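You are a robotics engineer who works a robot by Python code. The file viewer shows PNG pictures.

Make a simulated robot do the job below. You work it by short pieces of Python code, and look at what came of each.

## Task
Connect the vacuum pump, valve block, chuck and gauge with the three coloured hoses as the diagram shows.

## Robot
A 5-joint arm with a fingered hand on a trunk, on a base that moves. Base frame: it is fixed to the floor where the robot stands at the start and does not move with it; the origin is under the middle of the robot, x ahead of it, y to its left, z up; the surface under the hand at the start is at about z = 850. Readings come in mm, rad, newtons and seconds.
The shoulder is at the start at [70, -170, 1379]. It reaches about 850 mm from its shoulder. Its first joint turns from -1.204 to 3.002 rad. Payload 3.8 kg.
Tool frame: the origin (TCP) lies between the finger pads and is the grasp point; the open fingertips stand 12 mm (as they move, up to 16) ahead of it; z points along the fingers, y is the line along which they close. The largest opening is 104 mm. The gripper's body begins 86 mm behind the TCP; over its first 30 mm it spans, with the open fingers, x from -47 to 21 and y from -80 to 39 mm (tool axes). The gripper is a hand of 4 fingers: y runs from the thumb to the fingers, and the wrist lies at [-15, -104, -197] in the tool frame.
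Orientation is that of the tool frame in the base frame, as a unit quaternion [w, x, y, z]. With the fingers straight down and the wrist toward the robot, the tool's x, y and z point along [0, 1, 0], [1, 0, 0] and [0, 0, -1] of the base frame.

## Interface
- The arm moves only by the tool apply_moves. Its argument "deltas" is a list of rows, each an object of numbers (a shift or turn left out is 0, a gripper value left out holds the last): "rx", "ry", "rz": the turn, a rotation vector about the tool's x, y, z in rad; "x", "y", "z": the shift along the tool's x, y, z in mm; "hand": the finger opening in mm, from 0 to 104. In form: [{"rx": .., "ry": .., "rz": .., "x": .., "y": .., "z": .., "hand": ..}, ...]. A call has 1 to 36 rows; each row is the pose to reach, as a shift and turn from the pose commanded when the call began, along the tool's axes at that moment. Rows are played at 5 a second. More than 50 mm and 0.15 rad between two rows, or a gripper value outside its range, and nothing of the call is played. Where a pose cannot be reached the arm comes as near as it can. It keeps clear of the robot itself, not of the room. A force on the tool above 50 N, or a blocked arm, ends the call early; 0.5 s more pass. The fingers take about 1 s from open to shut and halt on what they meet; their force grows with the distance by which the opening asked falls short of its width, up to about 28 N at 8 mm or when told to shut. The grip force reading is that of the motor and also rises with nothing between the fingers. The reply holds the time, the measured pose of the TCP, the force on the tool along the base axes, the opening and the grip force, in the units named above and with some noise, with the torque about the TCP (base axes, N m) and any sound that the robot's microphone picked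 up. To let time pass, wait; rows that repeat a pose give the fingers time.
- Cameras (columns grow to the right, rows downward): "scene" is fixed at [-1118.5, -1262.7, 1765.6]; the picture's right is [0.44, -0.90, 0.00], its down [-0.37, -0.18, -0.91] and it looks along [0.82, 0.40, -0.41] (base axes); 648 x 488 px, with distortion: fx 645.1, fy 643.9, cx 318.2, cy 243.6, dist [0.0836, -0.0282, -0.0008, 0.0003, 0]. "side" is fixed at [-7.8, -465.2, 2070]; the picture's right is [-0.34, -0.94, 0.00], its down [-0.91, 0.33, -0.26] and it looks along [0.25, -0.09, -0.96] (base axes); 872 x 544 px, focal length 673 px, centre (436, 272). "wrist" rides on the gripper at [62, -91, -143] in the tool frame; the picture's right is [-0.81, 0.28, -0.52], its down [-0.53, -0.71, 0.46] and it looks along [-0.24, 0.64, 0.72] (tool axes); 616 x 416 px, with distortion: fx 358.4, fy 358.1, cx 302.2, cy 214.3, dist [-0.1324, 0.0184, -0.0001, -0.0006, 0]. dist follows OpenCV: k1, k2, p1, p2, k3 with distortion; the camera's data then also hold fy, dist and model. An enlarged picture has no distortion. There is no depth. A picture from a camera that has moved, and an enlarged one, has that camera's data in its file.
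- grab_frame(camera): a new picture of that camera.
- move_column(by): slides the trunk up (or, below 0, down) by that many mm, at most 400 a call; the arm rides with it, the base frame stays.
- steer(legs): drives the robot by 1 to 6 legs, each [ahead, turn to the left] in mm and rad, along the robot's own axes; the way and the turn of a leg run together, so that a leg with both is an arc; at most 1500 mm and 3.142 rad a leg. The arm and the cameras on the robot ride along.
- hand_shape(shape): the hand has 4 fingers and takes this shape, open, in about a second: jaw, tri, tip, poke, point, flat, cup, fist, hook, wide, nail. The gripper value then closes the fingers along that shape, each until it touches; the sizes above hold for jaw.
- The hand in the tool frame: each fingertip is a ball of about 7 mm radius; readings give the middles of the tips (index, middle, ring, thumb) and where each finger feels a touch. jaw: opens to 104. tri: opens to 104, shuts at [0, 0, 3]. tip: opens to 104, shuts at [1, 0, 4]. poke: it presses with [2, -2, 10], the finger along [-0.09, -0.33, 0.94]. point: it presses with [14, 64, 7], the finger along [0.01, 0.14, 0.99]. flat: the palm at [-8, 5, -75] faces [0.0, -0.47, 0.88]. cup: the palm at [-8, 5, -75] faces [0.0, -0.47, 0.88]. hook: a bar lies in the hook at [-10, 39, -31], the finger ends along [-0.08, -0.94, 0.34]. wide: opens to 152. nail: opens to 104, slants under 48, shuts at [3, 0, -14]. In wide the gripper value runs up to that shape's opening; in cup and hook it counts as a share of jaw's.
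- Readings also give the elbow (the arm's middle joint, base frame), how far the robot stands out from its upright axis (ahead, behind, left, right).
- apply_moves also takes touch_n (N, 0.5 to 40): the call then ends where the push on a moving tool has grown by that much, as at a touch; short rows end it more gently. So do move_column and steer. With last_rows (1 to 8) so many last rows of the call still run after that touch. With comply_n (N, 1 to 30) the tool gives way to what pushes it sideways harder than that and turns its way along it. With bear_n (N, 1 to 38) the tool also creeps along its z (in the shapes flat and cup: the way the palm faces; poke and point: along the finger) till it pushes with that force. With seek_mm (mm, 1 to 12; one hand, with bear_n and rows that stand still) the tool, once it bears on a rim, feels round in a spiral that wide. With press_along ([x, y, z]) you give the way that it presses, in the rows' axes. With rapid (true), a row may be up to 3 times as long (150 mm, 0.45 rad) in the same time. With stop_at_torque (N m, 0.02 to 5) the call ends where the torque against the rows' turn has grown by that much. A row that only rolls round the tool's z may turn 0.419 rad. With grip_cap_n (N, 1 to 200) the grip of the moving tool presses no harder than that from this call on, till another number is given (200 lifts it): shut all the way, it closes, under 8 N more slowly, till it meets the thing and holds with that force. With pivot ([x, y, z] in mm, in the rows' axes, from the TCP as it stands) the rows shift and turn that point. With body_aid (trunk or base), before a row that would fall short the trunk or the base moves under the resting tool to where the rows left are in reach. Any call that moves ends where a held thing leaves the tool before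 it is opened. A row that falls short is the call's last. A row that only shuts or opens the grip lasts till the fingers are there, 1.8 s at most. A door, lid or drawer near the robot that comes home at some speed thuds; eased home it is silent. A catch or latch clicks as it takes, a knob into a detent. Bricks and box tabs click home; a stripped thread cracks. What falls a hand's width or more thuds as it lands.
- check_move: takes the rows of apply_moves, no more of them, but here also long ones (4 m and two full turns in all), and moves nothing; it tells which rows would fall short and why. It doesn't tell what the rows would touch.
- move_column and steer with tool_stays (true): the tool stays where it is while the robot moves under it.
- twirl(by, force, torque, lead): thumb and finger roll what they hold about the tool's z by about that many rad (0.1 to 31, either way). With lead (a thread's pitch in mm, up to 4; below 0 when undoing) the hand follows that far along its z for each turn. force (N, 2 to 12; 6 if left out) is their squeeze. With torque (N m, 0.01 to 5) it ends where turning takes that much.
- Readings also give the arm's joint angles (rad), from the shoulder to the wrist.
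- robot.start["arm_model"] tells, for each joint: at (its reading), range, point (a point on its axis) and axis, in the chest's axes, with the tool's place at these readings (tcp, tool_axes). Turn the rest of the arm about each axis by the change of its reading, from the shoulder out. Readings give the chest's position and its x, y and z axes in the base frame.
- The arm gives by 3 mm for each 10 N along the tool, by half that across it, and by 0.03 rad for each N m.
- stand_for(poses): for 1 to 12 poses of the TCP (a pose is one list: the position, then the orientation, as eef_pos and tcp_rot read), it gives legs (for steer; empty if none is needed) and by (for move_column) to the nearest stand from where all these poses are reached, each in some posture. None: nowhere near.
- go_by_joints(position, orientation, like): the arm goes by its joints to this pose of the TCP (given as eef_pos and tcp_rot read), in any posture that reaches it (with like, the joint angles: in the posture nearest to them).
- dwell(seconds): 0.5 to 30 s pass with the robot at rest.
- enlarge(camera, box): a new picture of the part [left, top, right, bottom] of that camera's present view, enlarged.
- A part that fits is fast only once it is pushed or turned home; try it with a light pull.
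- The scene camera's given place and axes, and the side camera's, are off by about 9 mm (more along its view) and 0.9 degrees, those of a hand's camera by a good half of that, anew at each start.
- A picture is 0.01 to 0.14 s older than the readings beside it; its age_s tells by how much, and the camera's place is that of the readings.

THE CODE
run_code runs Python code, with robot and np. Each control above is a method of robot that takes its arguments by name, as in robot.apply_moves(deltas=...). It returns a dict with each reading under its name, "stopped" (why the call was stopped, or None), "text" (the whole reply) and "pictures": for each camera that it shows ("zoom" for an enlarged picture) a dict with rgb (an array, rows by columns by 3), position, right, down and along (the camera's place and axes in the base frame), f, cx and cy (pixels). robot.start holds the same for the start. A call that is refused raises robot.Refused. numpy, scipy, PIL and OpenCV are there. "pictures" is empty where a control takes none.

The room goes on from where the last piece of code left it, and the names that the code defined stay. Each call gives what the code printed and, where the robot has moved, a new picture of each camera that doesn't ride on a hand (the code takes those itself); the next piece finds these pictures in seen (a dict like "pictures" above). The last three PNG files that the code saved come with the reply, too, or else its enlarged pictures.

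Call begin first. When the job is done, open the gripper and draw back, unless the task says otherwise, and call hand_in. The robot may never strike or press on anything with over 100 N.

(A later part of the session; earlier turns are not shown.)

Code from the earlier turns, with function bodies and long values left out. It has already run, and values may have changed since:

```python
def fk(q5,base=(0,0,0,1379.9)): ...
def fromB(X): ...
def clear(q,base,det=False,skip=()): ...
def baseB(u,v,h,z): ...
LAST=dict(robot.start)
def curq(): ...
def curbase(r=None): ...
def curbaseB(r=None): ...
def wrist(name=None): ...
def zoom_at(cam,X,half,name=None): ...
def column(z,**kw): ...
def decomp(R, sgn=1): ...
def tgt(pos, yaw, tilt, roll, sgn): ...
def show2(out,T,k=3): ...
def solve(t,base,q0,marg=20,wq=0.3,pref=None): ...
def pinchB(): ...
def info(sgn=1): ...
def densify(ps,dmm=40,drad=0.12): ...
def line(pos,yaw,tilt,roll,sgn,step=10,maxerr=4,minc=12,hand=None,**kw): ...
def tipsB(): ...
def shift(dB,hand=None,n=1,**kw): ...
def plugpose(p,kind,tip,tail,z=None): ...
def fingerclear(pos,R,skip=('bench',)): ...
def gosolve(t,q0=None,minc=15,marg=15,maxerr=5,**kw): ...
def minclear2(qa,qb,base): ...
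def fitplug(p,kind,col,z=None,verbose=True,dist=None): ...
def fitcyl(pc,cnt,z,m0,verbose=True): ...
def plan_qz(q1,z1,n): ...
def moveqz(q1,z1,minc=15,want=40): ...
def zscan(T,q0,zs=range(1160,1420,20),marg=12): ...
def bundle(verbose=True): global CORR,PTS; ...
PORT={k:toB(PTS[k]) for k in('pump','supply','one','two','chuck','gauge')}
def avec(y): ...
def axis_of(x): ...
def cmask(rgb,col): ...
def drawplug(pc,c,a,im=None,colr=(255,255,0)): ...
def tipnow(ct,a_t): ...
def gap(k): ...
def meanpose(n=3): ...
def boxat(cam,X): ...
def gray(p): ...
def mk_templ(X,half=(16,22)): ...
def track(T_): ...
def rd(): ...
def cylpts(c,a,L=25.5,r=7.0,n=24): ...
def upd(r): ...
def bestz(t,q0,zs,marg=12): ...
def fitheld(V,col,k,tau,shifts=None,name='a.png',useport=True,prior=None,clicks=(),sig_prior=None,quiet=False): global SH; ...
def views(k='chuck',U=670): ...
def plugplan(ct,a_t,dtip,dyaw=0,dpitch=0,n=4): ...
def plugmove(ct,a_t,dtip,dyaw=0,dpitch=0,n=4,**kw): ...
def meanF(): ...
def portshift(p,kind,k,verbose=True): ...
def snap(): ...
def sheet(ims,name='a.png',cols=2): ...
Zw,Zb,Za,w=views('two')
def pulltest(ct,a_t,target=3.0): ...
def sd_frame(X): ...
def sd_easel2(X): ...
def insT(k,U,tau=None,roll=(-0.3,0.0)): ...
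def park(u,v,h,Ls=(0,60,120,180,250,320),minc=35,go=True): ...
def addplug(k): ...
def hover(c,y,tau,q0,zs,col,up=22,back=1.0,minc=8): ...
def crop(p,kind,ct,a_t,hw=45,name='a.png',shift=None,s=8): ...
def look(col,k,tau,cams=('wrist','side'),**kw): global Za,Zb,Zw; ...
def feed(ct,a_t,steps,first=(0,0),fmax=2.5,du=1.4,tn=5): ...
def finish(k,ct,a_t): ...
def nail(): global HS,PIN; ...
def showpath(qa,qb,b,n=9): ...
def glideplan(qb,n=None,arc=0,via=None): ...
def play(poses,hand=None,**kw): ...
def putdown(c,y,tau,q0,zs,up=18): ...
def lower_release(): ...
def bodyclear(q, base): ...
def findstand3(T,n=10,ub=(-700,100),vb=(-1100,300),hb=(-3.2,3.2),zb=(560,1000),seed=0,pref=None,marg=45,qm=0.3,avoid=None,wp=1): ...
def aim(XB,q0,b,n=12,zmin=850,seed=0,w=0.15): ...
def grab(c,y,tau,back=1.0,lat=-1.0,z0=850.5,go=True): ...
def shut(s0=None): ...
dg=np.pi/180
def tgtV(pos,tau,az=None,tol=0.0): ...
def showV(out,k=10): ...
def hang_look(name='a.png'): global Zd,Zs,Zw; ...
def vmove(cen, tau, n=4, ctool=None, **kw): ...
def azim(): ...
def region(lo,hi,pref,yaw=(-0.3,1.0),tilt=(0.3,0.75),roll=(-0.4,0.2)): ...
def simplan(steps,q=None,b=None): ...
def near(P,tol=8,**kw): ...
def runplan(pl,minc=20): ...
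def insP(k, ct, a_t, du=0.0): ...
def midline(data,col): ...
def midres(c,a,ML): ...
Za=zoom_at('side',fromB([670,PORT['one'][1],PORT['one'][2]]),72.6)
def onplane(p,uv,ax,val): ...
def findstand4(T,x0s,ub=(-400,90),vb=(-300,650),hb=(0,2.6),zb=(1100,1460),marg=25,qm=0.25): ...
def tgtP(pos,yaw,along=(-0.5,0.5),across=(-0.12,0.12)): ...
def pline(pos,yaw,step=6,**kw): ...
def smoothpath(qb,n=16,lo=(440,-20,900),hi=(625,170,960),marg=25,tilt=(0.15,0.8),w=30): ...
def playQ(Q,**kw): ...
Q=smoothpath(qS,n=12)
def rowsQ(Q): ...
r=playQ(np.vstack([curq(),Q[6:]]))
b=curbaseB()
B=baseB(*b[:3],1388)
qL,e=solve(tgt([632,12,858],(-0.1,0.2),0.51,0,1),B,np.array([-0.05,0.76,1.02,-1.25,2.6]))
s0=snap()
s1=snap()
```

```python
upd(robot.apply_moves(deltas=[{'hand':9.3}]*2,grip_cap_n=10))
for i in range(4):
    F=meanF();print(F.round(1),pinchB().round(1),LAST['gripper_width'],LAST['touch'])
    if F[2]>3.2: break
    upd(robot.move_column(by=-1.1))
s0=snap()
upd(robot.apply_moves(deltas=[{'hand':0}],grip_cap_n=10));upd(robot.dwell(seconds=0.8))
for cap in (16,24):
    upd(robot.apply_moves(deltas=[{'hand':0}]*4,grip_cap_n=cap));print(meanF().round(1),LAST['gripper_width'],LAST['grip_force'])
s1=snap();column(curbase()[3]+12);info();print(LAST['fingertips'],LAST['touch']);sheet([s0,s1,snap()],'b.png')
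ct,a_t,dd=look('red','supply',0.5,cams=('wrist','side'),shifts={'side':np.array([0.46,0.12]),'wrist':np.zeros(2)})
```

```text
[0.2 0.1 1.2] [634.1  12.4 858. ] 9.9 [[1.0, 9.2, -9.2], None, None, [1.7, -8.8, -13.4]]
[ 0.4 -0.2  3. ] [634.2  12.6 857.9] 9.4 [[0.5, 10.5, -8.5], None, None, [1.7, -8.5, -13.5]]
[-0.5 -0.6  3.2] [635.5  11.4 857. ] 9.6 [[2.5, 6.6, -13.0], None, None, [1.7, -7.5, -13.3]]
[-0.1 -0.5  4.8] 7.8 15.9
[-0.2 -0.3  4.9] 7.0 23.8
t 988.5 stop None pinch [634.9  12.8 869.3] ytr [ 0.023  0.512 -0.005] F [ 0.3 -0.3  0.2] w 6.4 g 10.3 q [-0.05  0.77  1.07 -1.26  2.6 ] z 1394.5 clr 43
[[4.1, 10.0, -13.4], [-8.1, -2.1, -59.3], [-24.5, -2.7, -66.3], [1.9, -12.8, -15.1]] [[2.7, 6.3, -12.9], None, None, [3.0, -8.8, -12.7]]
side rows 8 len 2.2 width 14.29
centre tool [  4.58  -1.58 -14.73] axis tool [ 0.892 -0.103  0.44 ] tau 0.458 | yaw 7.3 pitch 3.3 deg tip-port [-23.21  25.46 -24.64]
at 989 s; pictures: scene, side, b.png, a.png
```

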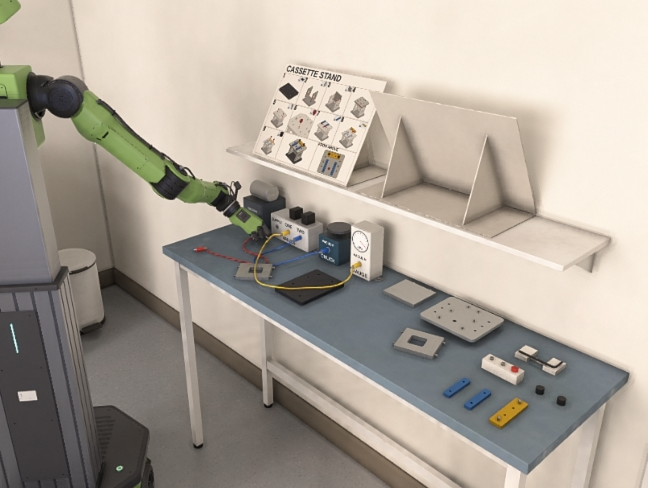

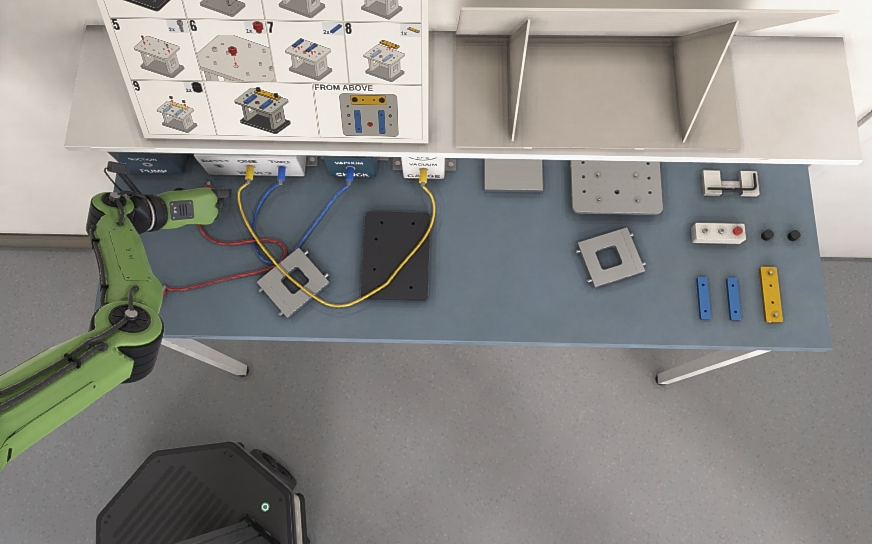

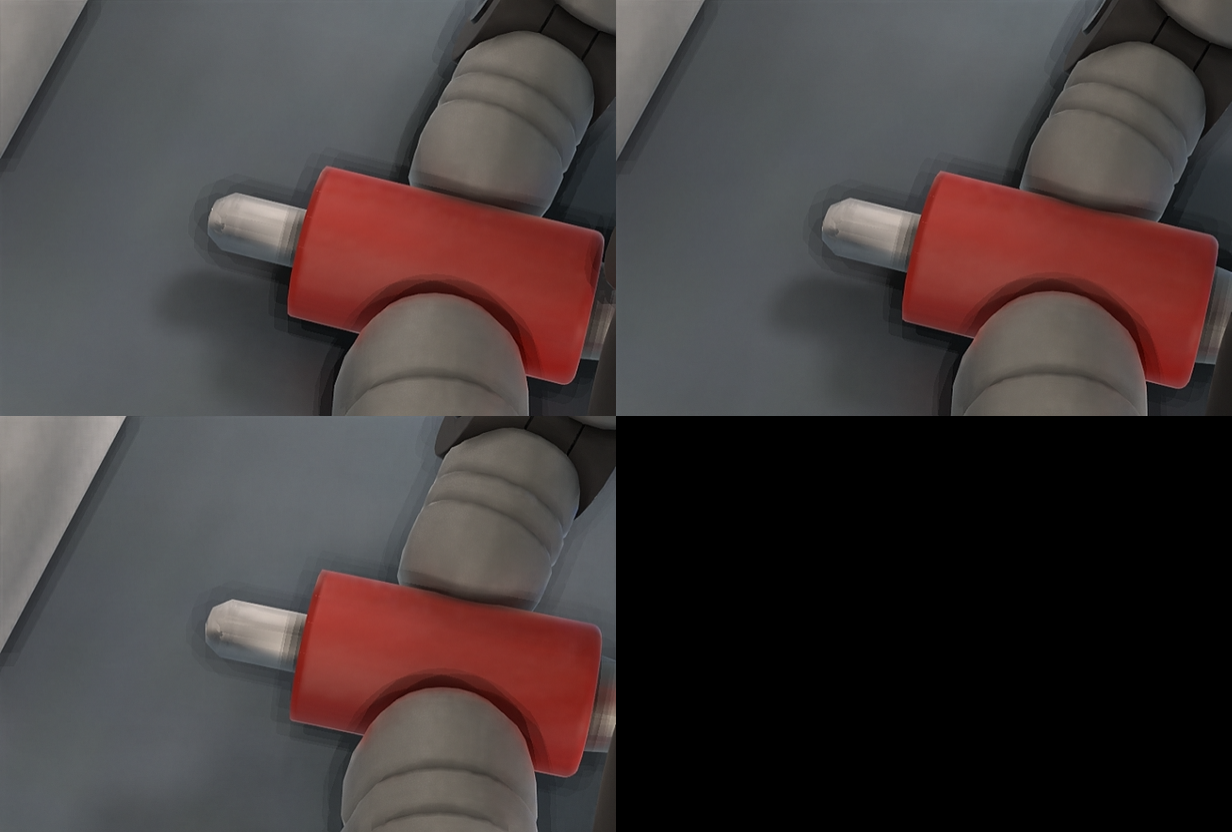

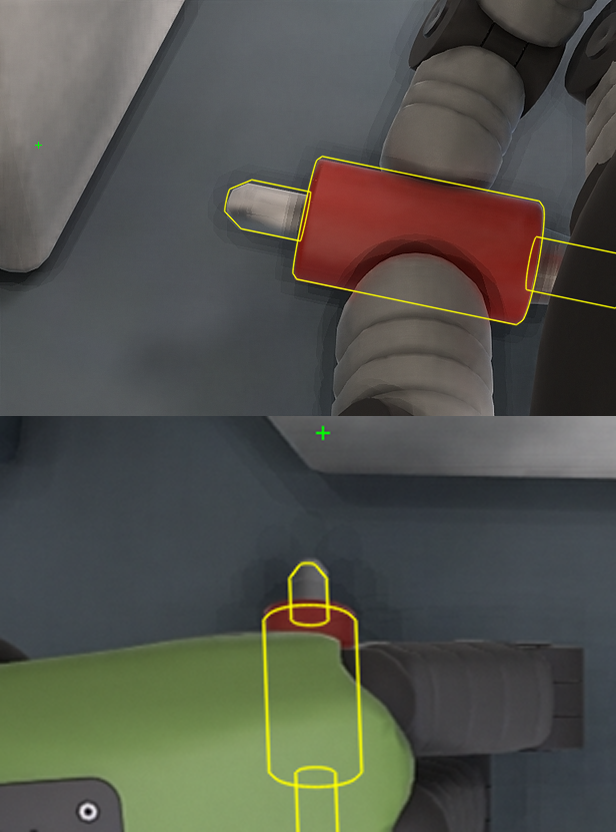

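```python
ct,a_t,dd=fitheld([(Zw,'wrist')],'red','supply',0.5,useport=False)
for z in (1340,1360,1380,1400):
    B=baseB(*b[:3],z);q,e=solve(insP('supply',ct,a_t,9),B,curq(),marg=0);print(z,q.round(2),'e %.1f'%e,np.round(decomp(fk(q,B)[1]),2),{k:v for k,v in clear(q,B,det=True).items() if v[0]<22})
qS,e=solve(insP('supply',ct,a_t,-15),baseB(*b[:3],1385),curq());print(qS,e)
ps,cm=glideplan(qS,arc=5)
if cm>3:
    r=play(densify(ps));info()
    column(curbase()[3]+PORT['supply'][2]-tipnow(ct,a_t)[0][2]);info()
    ct,a_t,dd=look('red','supply',0.5,cams=('wrist','side'),prior=(ct,a_t),sig_prior=1.5)
```

```text
centre tool [  3.66  -0.63 -12.88] axis tool [ 0.92  -0.155  0.36 ] tau 0.373 | yaw 10.4 pitch 8.1 deg tip-port [-23.43  25.64 -24.87]
1340 [ 0.18  0.85  0.94 -1.57  2.4 ] e 0.0 [-0.16  0.4  -0.16] {'pump': (10, 15), 'valve': (0, 14), 'plug_one': (13, 11), 'motor0': (9, 21), 'motor1': (4, 21), 'motor2': (2, 21), 'motor3': (5, 21), 'motor4': (10, 21)}
1360 [ 0.21  0.83  0.86 -1.5   2.4 ] e 0.0 [-0.16  0.39 -0.13] {'pump': (11, 15), 'valve': (0, 14), 'plug_one': (13, 11), 'motor0': (13, 21), 'motor1': (7, 21), 'motor2': (5, 21), 'motor3': (7, 21), 'motor4': (12, 21)}
1380 [ 0.24  0.8   0.78 -1.42  2.41] e 0.0 [-0.16  0.39 -0.09] {'pump': (11, 15), 'valve': (0, 14), 'plug_one': (12, 11), 'motor0': (16, 21), 'motor1': (10, 21), 'motor2': (8, 21), 'motor3': (9, 21), 'motor4': (13, 21)}
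1400 [ 0.27  0.78  0.67 -1.32  2.41] e 0.0 [-0.16  0.38 -0.05] {'pump': (12, 15), 'valve': (0, 14), 'plug_one': (12, 11), 'motor0': (20, 21), 'motor1': (14, 21), 'motor2': (11, 21), 'motor3': (11, 21), 'motor4': (15, 21)}
[ 0.131  0.793  0.917 -1.501  2.467] 0.0002142140802036579
glide n 4 clr 16 ytr [[-0.03, 0.48, -0.05], [-0.08, 0.45, -0.09], [-0.12, 0.42, -0.11], [-0.16, 0.39, -0.13]]
t 990.4 stop None pinch [644.4  -8.4 904.4] ytr [-0.157  0.388 -0.131] F [ 0.9 -0.3 -1.1] w 6.4 g 10.7 q [ 0.14  0.79  0.91 -1.5   2.46] z 1393.2 clr 26
t 991.0 stop None pinch [644.9  -8.4 897.7] ytr [-0.157  0.389 -0.128] F [0.1 0.9 0.7] w 6.4 g 10.4 q [ 0.14  0.79  0.9  -1.49  2.46] z 1390.5 clr 25
wrist port offset mm [ 0.75 -0.38] score 0.18 px [117.2 181.9]
side port offset mm [0.34 0.12] score 0.34 px [455.6 241.2]
centre tool [  4.49  -1.89 -11.74] axis tool [ 0.923 -0.144  0.358] tau 0.370 | yaw -0.7 pitch 0.0 deg tip-port [-12.1    0.72   0.26]
at 992 s; pictures: scene, side, a.png
```

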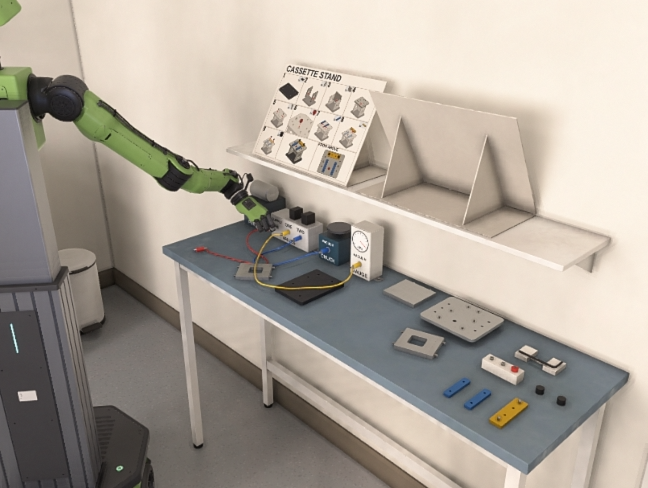

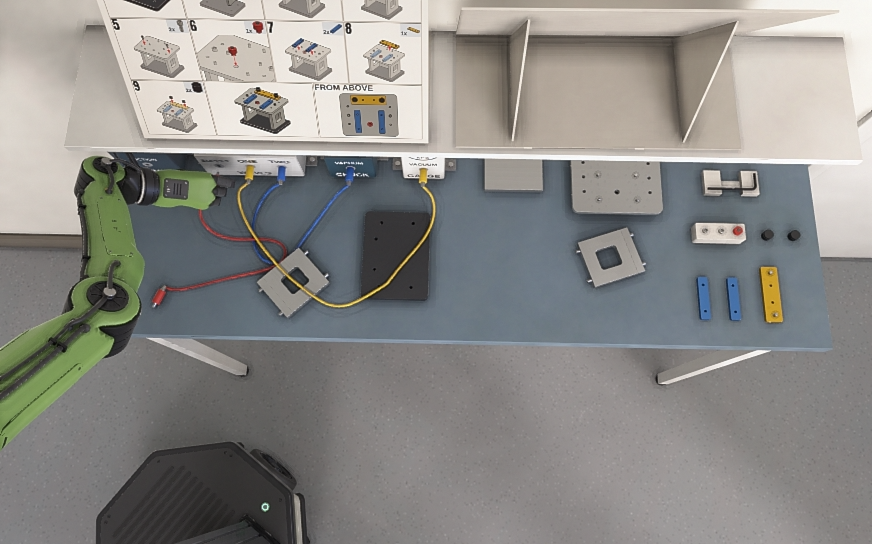

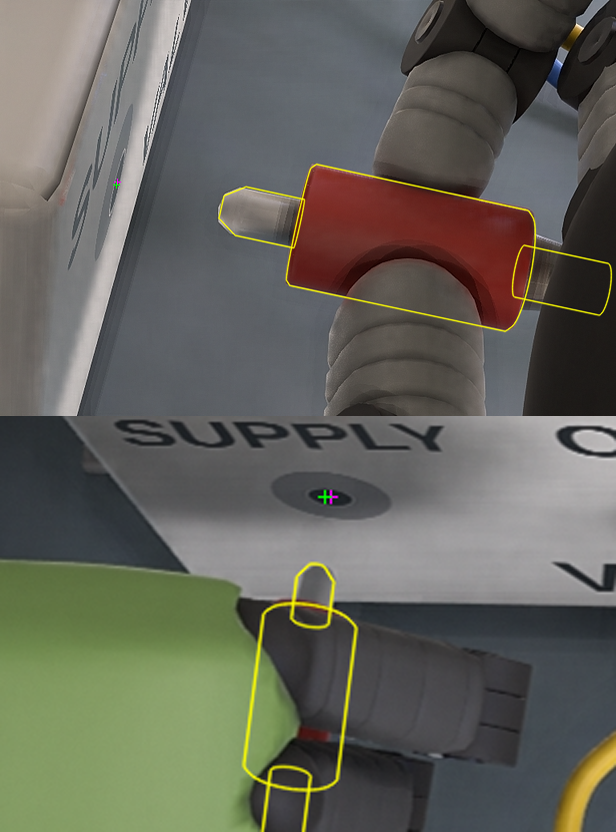

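```python
plugmove(ct,a_t,[-8,0,6],6*dg,17*dg,n=6,touch_n=3);info()
ct,a_t,dd=look('red','supply',0.45,cams=('wrist','side'))
crop(Za,'side',ct,a_t,hw=55,name='b.png',shift=SH['side'],s=5)
```

```text
asked [-8  0  6] read [-8.43  0.55  6.82] F [-0.7  0.2  0. ] g 10.7 stop None []
t 993.2 stop None pinch [637.  -10.9 897. ] ytr [-0.05   0.668  0.014] F [-0.7  0.2  0. ] w 6.3 g 10.7 q [-0.18  0.84  1.2  -1.3   2.82] z 1390.6 clr 58
wrist port offset mm [ 1.5  -0.67] score 0.38 px [ 77.8 206.5]
side port offset mm [0.38 0.12] score 0.36 px [455.7 241.2]
side rows 21 len 6.3 width 14.22
centre tool [  5.17  -2.48 -10.82] axis tool [ 0.901 -0.062  0.429] tau 0.445 | yaw 0.5 pitch 12.7 deg tip-port [-18.76   0.01   5.1 ]
px per mm 15.950493779005587 origin 389 235
at 994 s; pictures: scene, side, a.png, b.png
```

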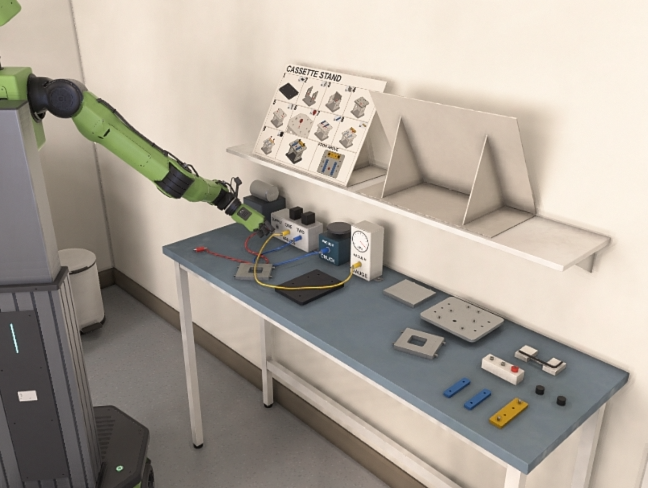

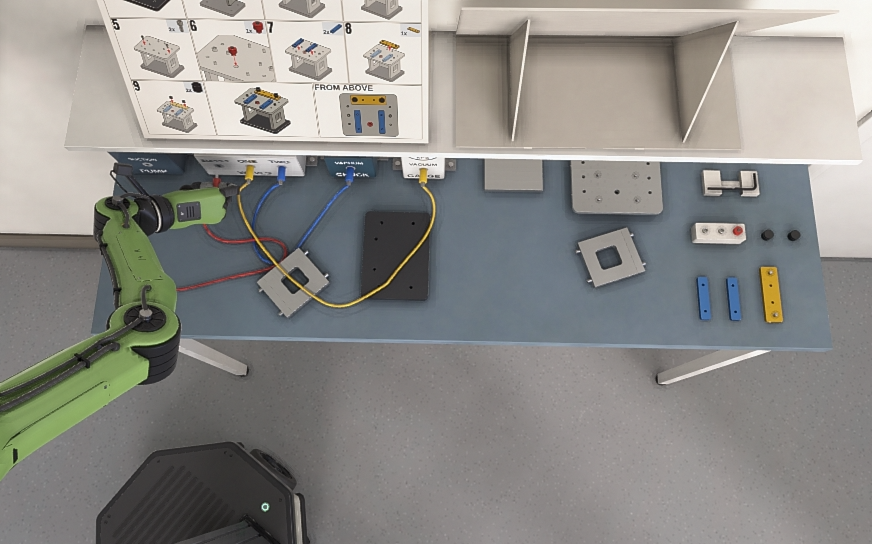

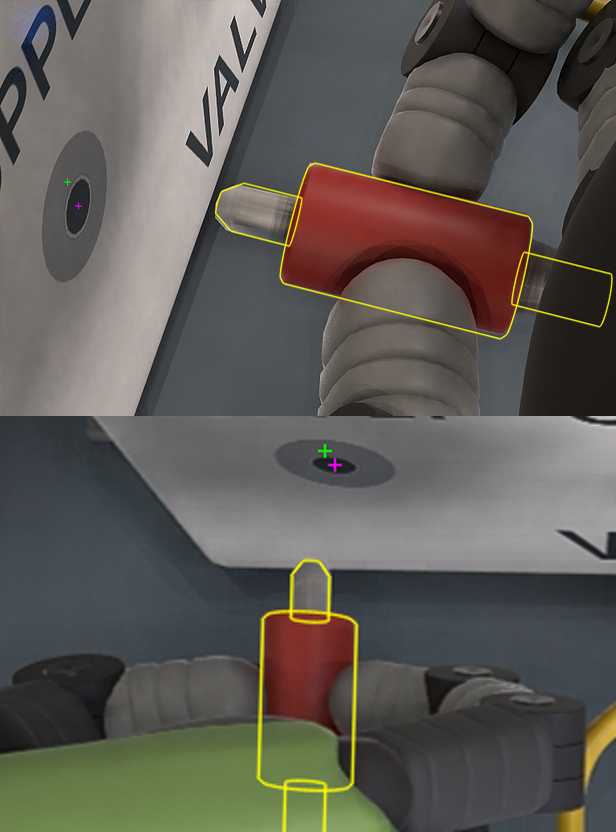

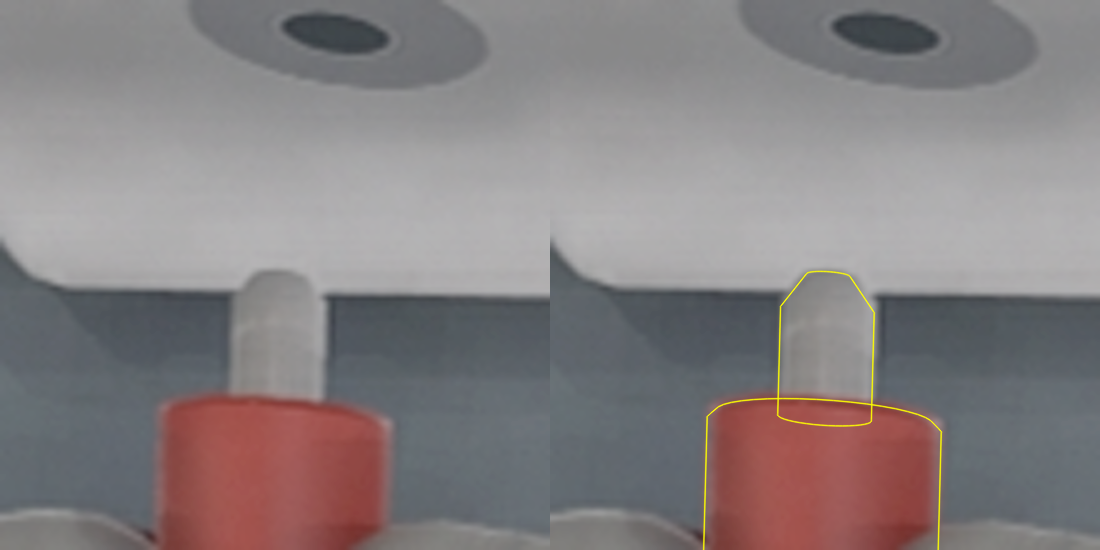

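```python
a_fix=np.array([0.893,-0.065,0.445]);a_fix/=np.linalg.norm(a_fix);tt=ct+22*a_t;a_t=a_fix;ct=tt-22*a_t
_,y_,p_=tipnow(ct,a_t)
plugmove(ct,a_t,[-10-dd[0],-dd[1],-dd[2]],-y_,-p_,n=6,touch_n=3);info()
FIXS={'side':np.array([0.39,0.12])}
ct,a_t,dd=look('red','supply',0.46,cams=('wrist','side'),shifts=FIXS,prior=(ct,a_fix),sig_prior=1.0)
crop(Za,'side',ct,a_t,hw=45,name='b.png',shift=SH['side'],s=6)
```

```text
asked [ 8.76 -0.01 -5.1 ] read [ 8.4   0.53 -5.54] F [ 0.4 -0.8 -0.3] g 10.3 stop None []
t 995.4 stop None pinch [645.3  -9.7 896.8] ytr [-0.069  0.473 -0.106] F [ 0.4 -0.8 -0.3] w 6.3 g 10.3 q [ 0.01  0.81  1.02 -1.41  2.53] z 1390.6 clr 42
wrist port offset mm [ 0.53 -0.96] score 0.18 px [125.4 172.2]
centre tool [  6.65  -1.61 -10.84] axis tool [ 0.909 -0.089  0.407] tau 0.421 | yaw 1.4 pitch 2.4 deg tip-port [-9.07  0.43  0.78]
px per mm 19.098227902255843 origin 406 222
at 996 s; pictures: scene, side, a.png, b.png
```

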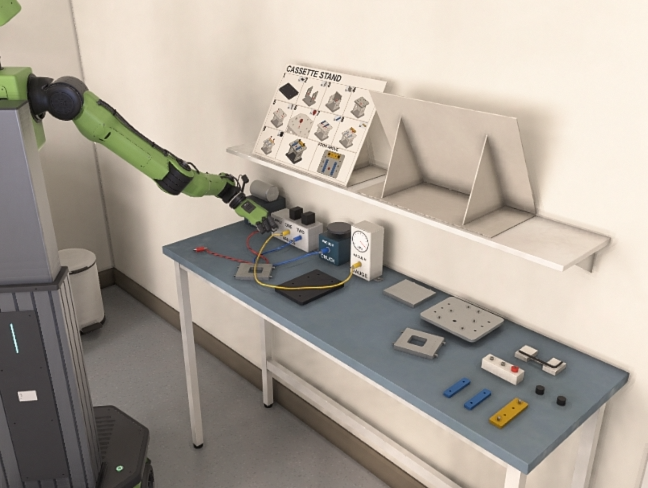

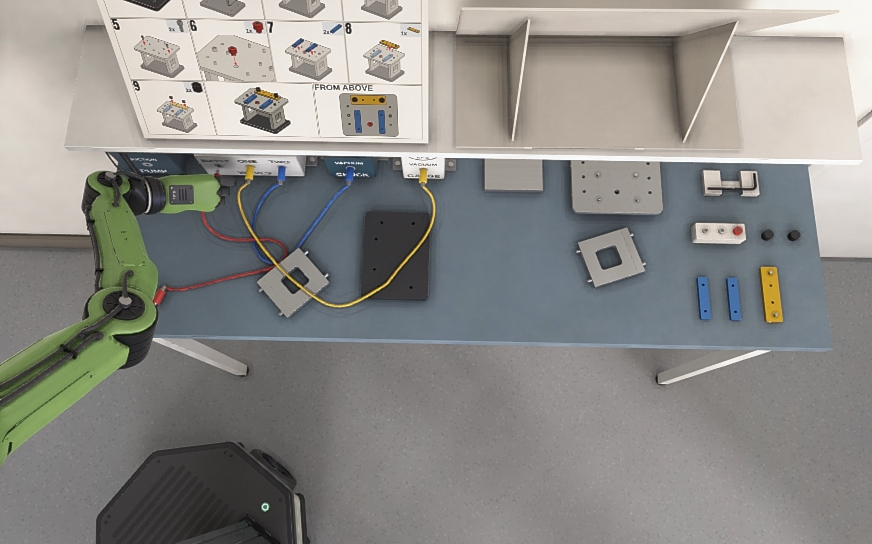

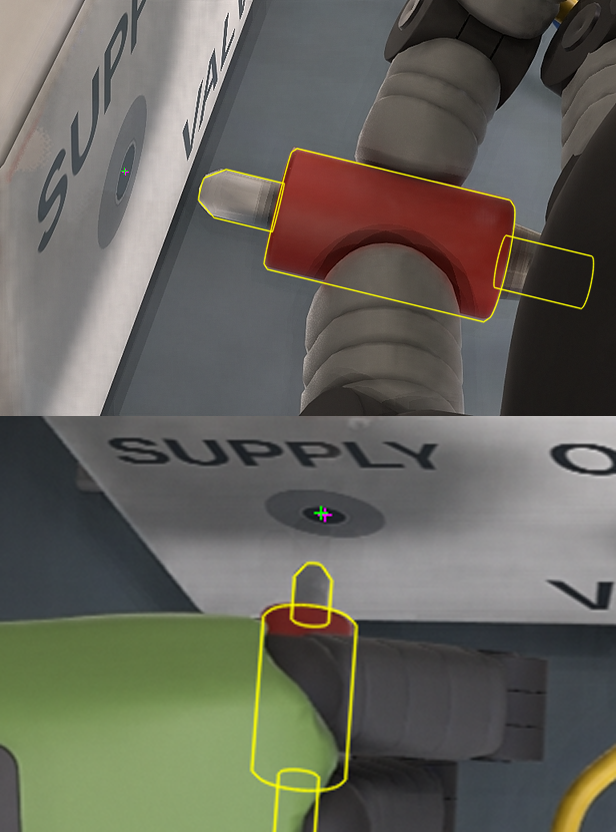

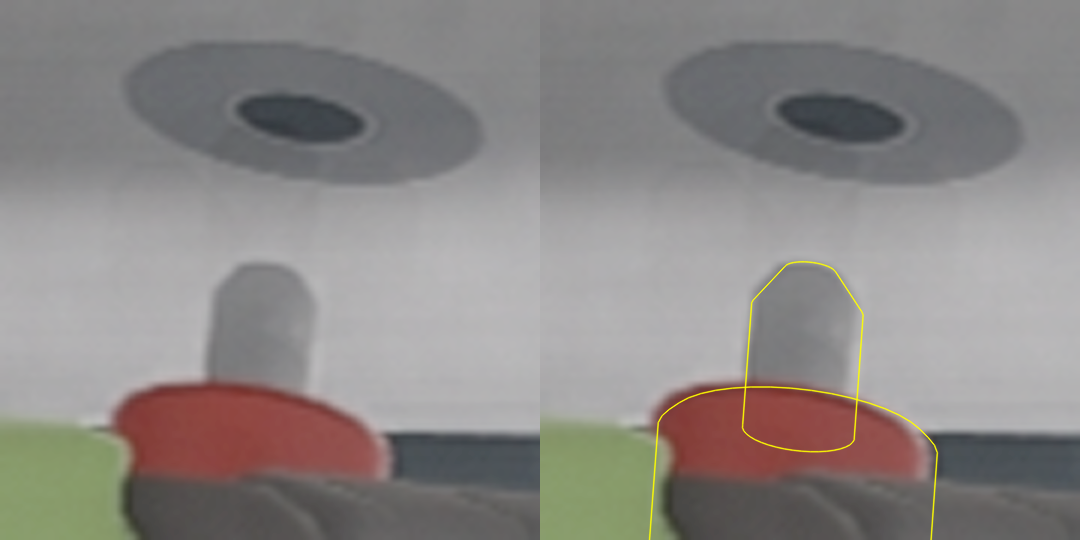

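```python
plugmove(ct,a_t,[5.5,-0.6,-0.9],-0.2*dg,-0.7*dg,n=4,touch_n=3);info()
ct2,a_t2,dd=look('red','supply',0.46,cams=('wrist','side'),shifts=FIXS,prior=(ct,a_fix),sig_prior=1.0)
crop(Za,'side',ct2,a_t2,hw=45,name='b.png',shift=SH['side'],s=6)
```

```text
asked [ 5.5 -0.6 -0.9] read [ 5.7  -1.7  -0.68] F [ 0.  -0.9  0.5] g 10.6 stop None []
t 997.1 stop None pinch [651.1 -11.2 896.5] ytr [-0.073  0.459 -0.101] F [ 0.  -0.9  0.5] w 6.5 g 10.6 q [ 0.05  0.81  0.98 -1.4   2.51] z 1390.6 clr 36
wrist port offset mm [0.97 0.24] score 0.11 px [175.  201.5]
centre tool [  5.82  -2.24 -12.34] axis tool [ 0.919 -0.054  0.391] tau 0.402 | yaw -0.8 pitch 3.2 deg tip-port [-4.78 -0.91  1.79]
px per mm 19.09134884671816 origin 410 208
at 998 s; pictures: scene, side, a.png, b.png
```

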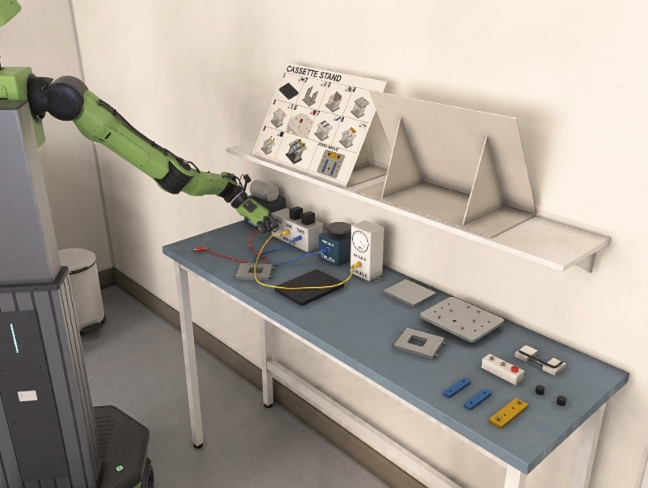

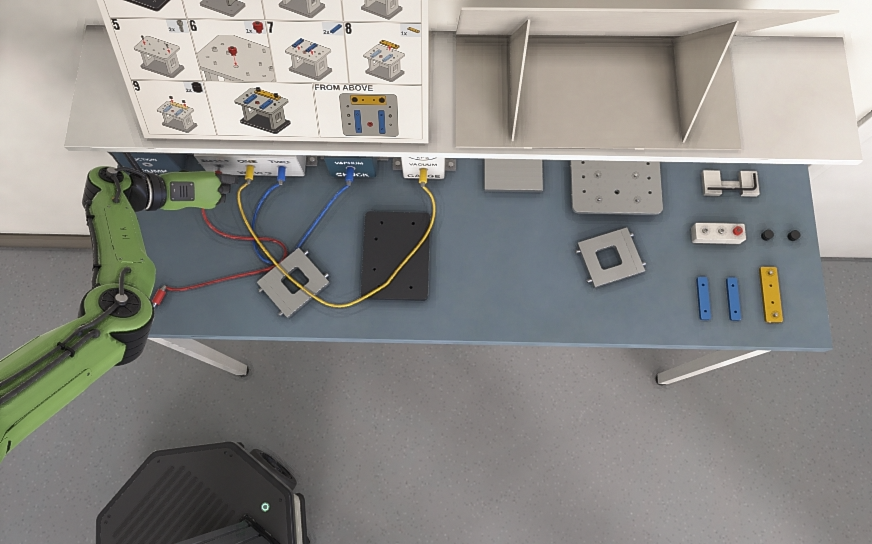

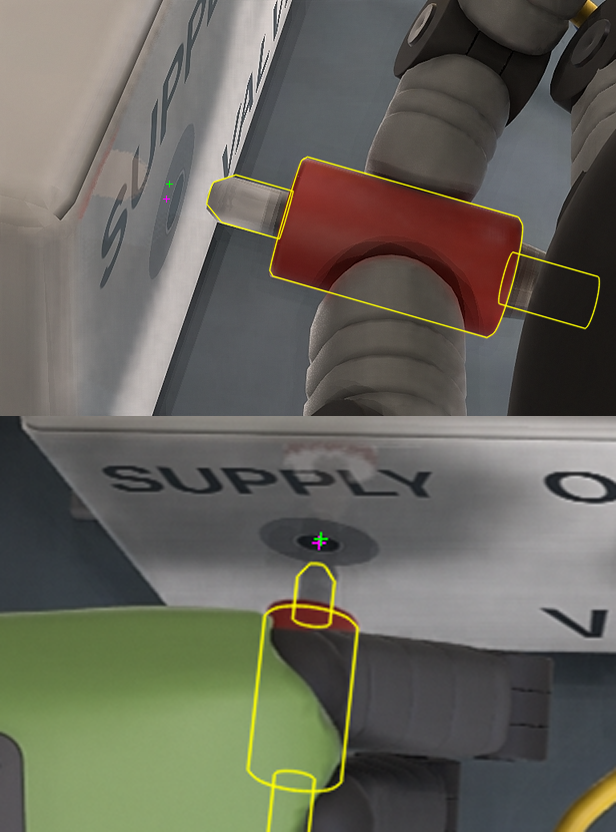

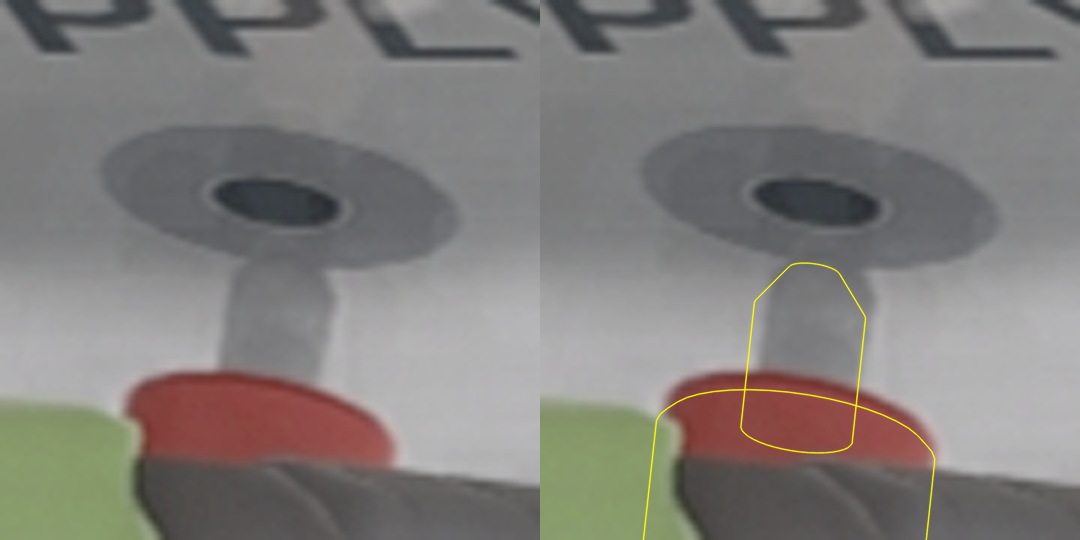

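```python
ct2,a_t2,dd=fitheld([(Zw,'wrist'),(Za,'side')],'red','supply',0.46,shifts={'side':FIXS['side'],'wrist':np.array([0.97,0.24])},prior=(ct,a_fix),sig_prior=1.0,name='c.png')
F0=(meanF()+meanF())/2;print(F0)
dv=float(np.clip(-dd[1],0.2,0.9));dz=float(np.clip(-dd[2],-0.8,0.3));print(dv,dz)
feed(ct,a_t,5,first=(dv,dz))
Za=zoom_at('side',fromB([670,PORT['supply'][1],PORT['supply'][2]]),72.6);crop(Za,'side',ct,a_t,hw=45,name='b.png',shift=SH['side'],s=6)
```

```text
centre tool [  6.4   -2.04 -11.39] axis tool [ 0.915 -0.056  0.4  ] tau 0.412 | yaw -0.7 pitch 2.6 deg tip-port [-3.84 -1.21  1.  ]
[-0.033  0.169 -0.445]
0.9 -0.8
asked [ 1.4  0.9 -0.8] read [ 0.34  0.87 -1.06] F [ 0.   0.  -0.7] g 10.6 stop None []
   F [ 0.03 -0.07  0.2 ] w 6.5
asked [1.4 0.  0. ] read [ 2.51 -1.41 -0.26] F [ 0.3 -1.3 -0.3] g 10.9 stop None []
   F [ 0.09 -0.26  0.32] w 6.5
asked [1.4 0.  0. ] read [ 1.64  1.58 -0.  ] F [ 0.1  0.1 -0.7] g 10.8 stop None []
   F [ 0.22 -0.09  0.36] w 6.5
asked [1.4 0.  0. ] read [ 0.47 -0.44 -0.9 ] F [-0.5  0.9 -0.3] g 10.4 stop None []
   F [-1.08 -0.3   0.66] w 6.5
asked [1.4  0.   0.09] read [1.66 0.43 1.9 ] F [-1.6 -0.5  0.2] g 12.2 stop None []
   F [-0.54  1.16  1.08] w 6.2
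px per mm 19.04320170462119 origin 414 187
at 1005 s; pictures: scene, side, c.png, a.png, b.png
```

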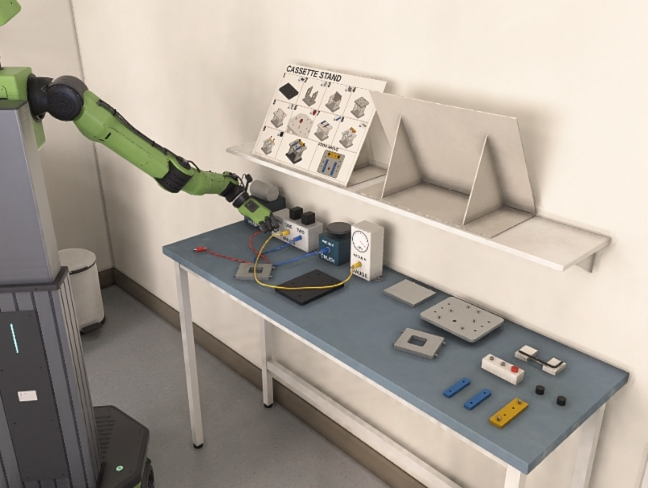

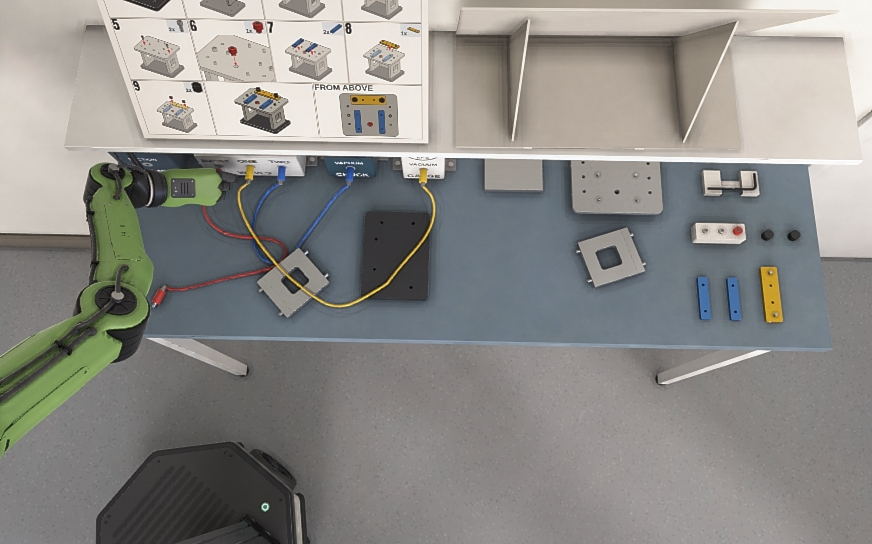

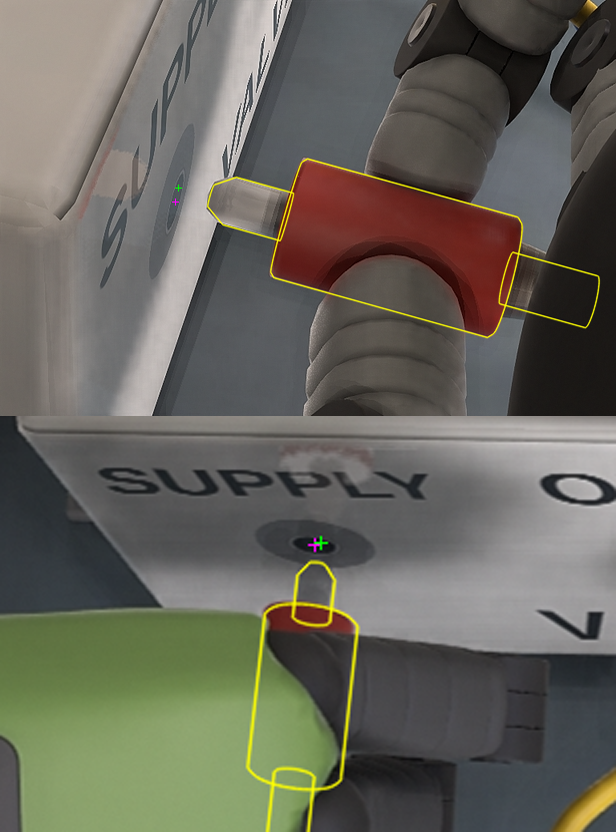

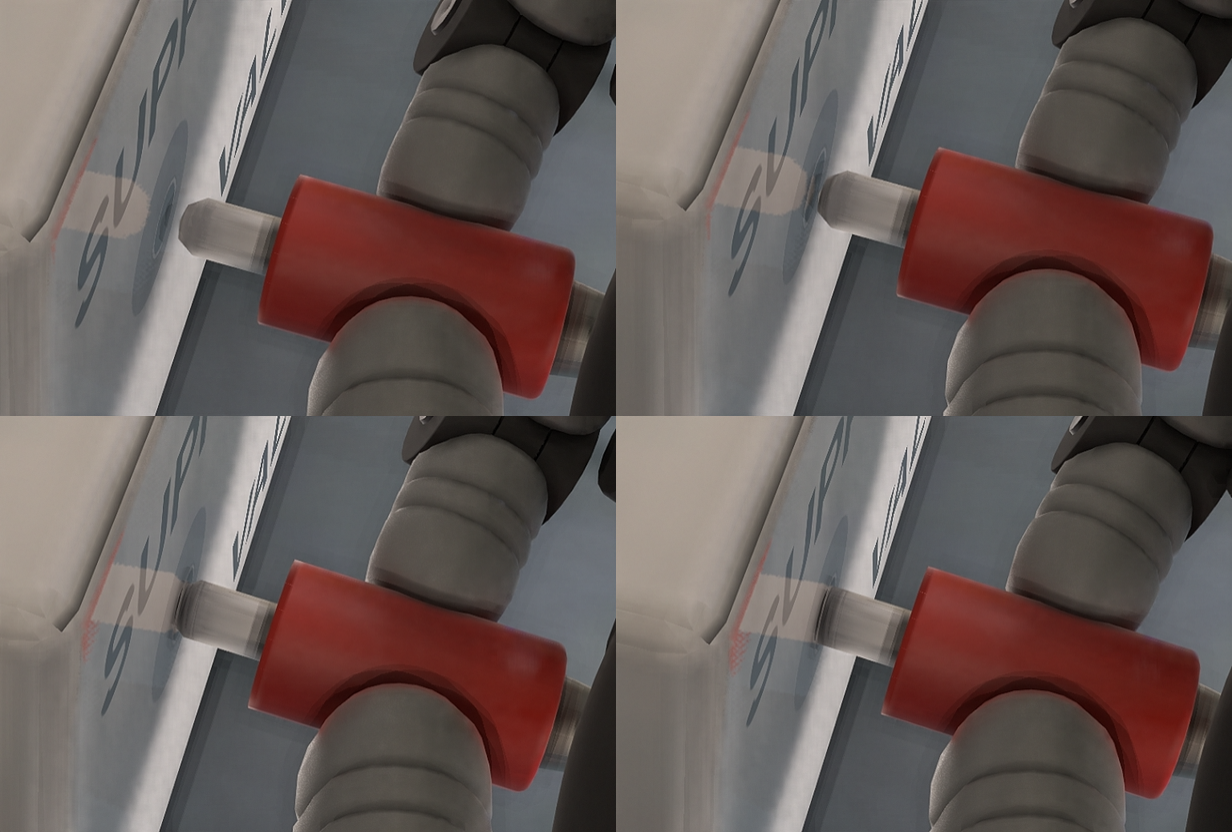

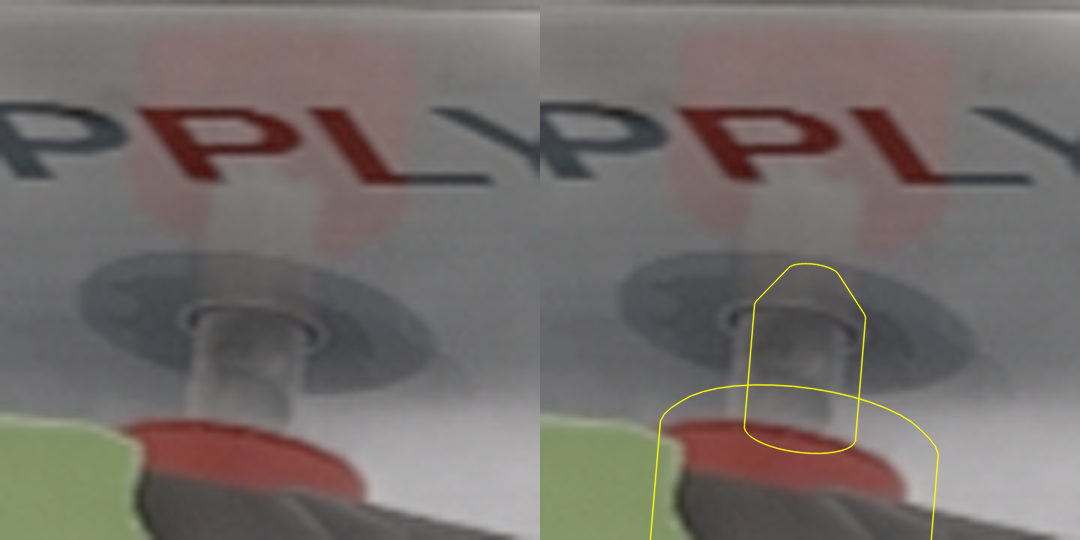

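```python
h=feed(ct,a_t,11,fmax=15,tn=7,first=(0.25,0.25));print(h);info();print({k:v for k,v in clear(curq(),curbase(),det=True).items() if v[0]<25})
```

```text
asked [1.4  0.25 0.25] read [-0.06 -0.86 -0.75] F [-1.3  1.3  0.4] g 21.3 stop None []
   F [-1.48  1.12 -0.26] w 6.0
asked [1.4  0.25 0.  ] read [ 0.25 -0.02 -0.05] F [-4.2  1.5 -0.5] g 24.4 stop None []
   F [-3.86  1.77 -0.5 ] w 5.9
asked [ 1.4   0.48 -0.04] read [ 0.99 -0.08  1.5 ] F [-5.   1.2 -0.8] g 23.7 stop None []
   F [-5.21  1.39 -0.03] w 5.9
asked [1.4  0.35 0.  ] read [ 1.32 -0.45 -0.41] F [-6.2 -0.4 -1.2] g 23.6 stop None []
   F [-5.9  -0.09  0.72] w 6.1
asked [1.4  0.   0.11] read [ 0.2  -0.04  0.04] F [-8.6 -0.1 -0.8] g 23.9 stop None []
   F [-8.47 -0.45  0.1 ] w 6.1
asked [ 1.4  -0.02  0.  ] read [-0.36  0.59 -0.65] F [-9.9 -1.7 -0.5] g 24.0 stop None []
   F [-9.1  -1.2  -0.49] w 6.1
asked [ 1.4  -0.28 -0.03] read [ 1.74 -0.6   1.15] F [-11.   -0.2  -1. ] g 23.6 stop None []
   F [-11.19  -0.86  -0.34] w 6.1
asked [ 1.4  -0.16  0.  ] read [ 1.52 -0.07 -1.  ] F [-8.9 -0.5 -0.6] g 24.6 stop None ['heard: snap']
   F [-8.51 -0.69 -0.58] w 6.1
True
t 1016.0 stop None pinch [665.6 -11.3 896.2] ytr [-0.071  0.453 -0.073] F [-9.2  0.3 -0.7] w 6.1 g 23.8 q [ 0.12  0.81  0.88 -1.33  2.46] z 1389.9 clr 24
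{'pump': (19, 15), 'valve': (6, 14), 'plug_one': (11, 11), 'motor1': (24, 21), 'motor2': (24, 21)}
at 1016 s; pictures: scene, side, a.png
```

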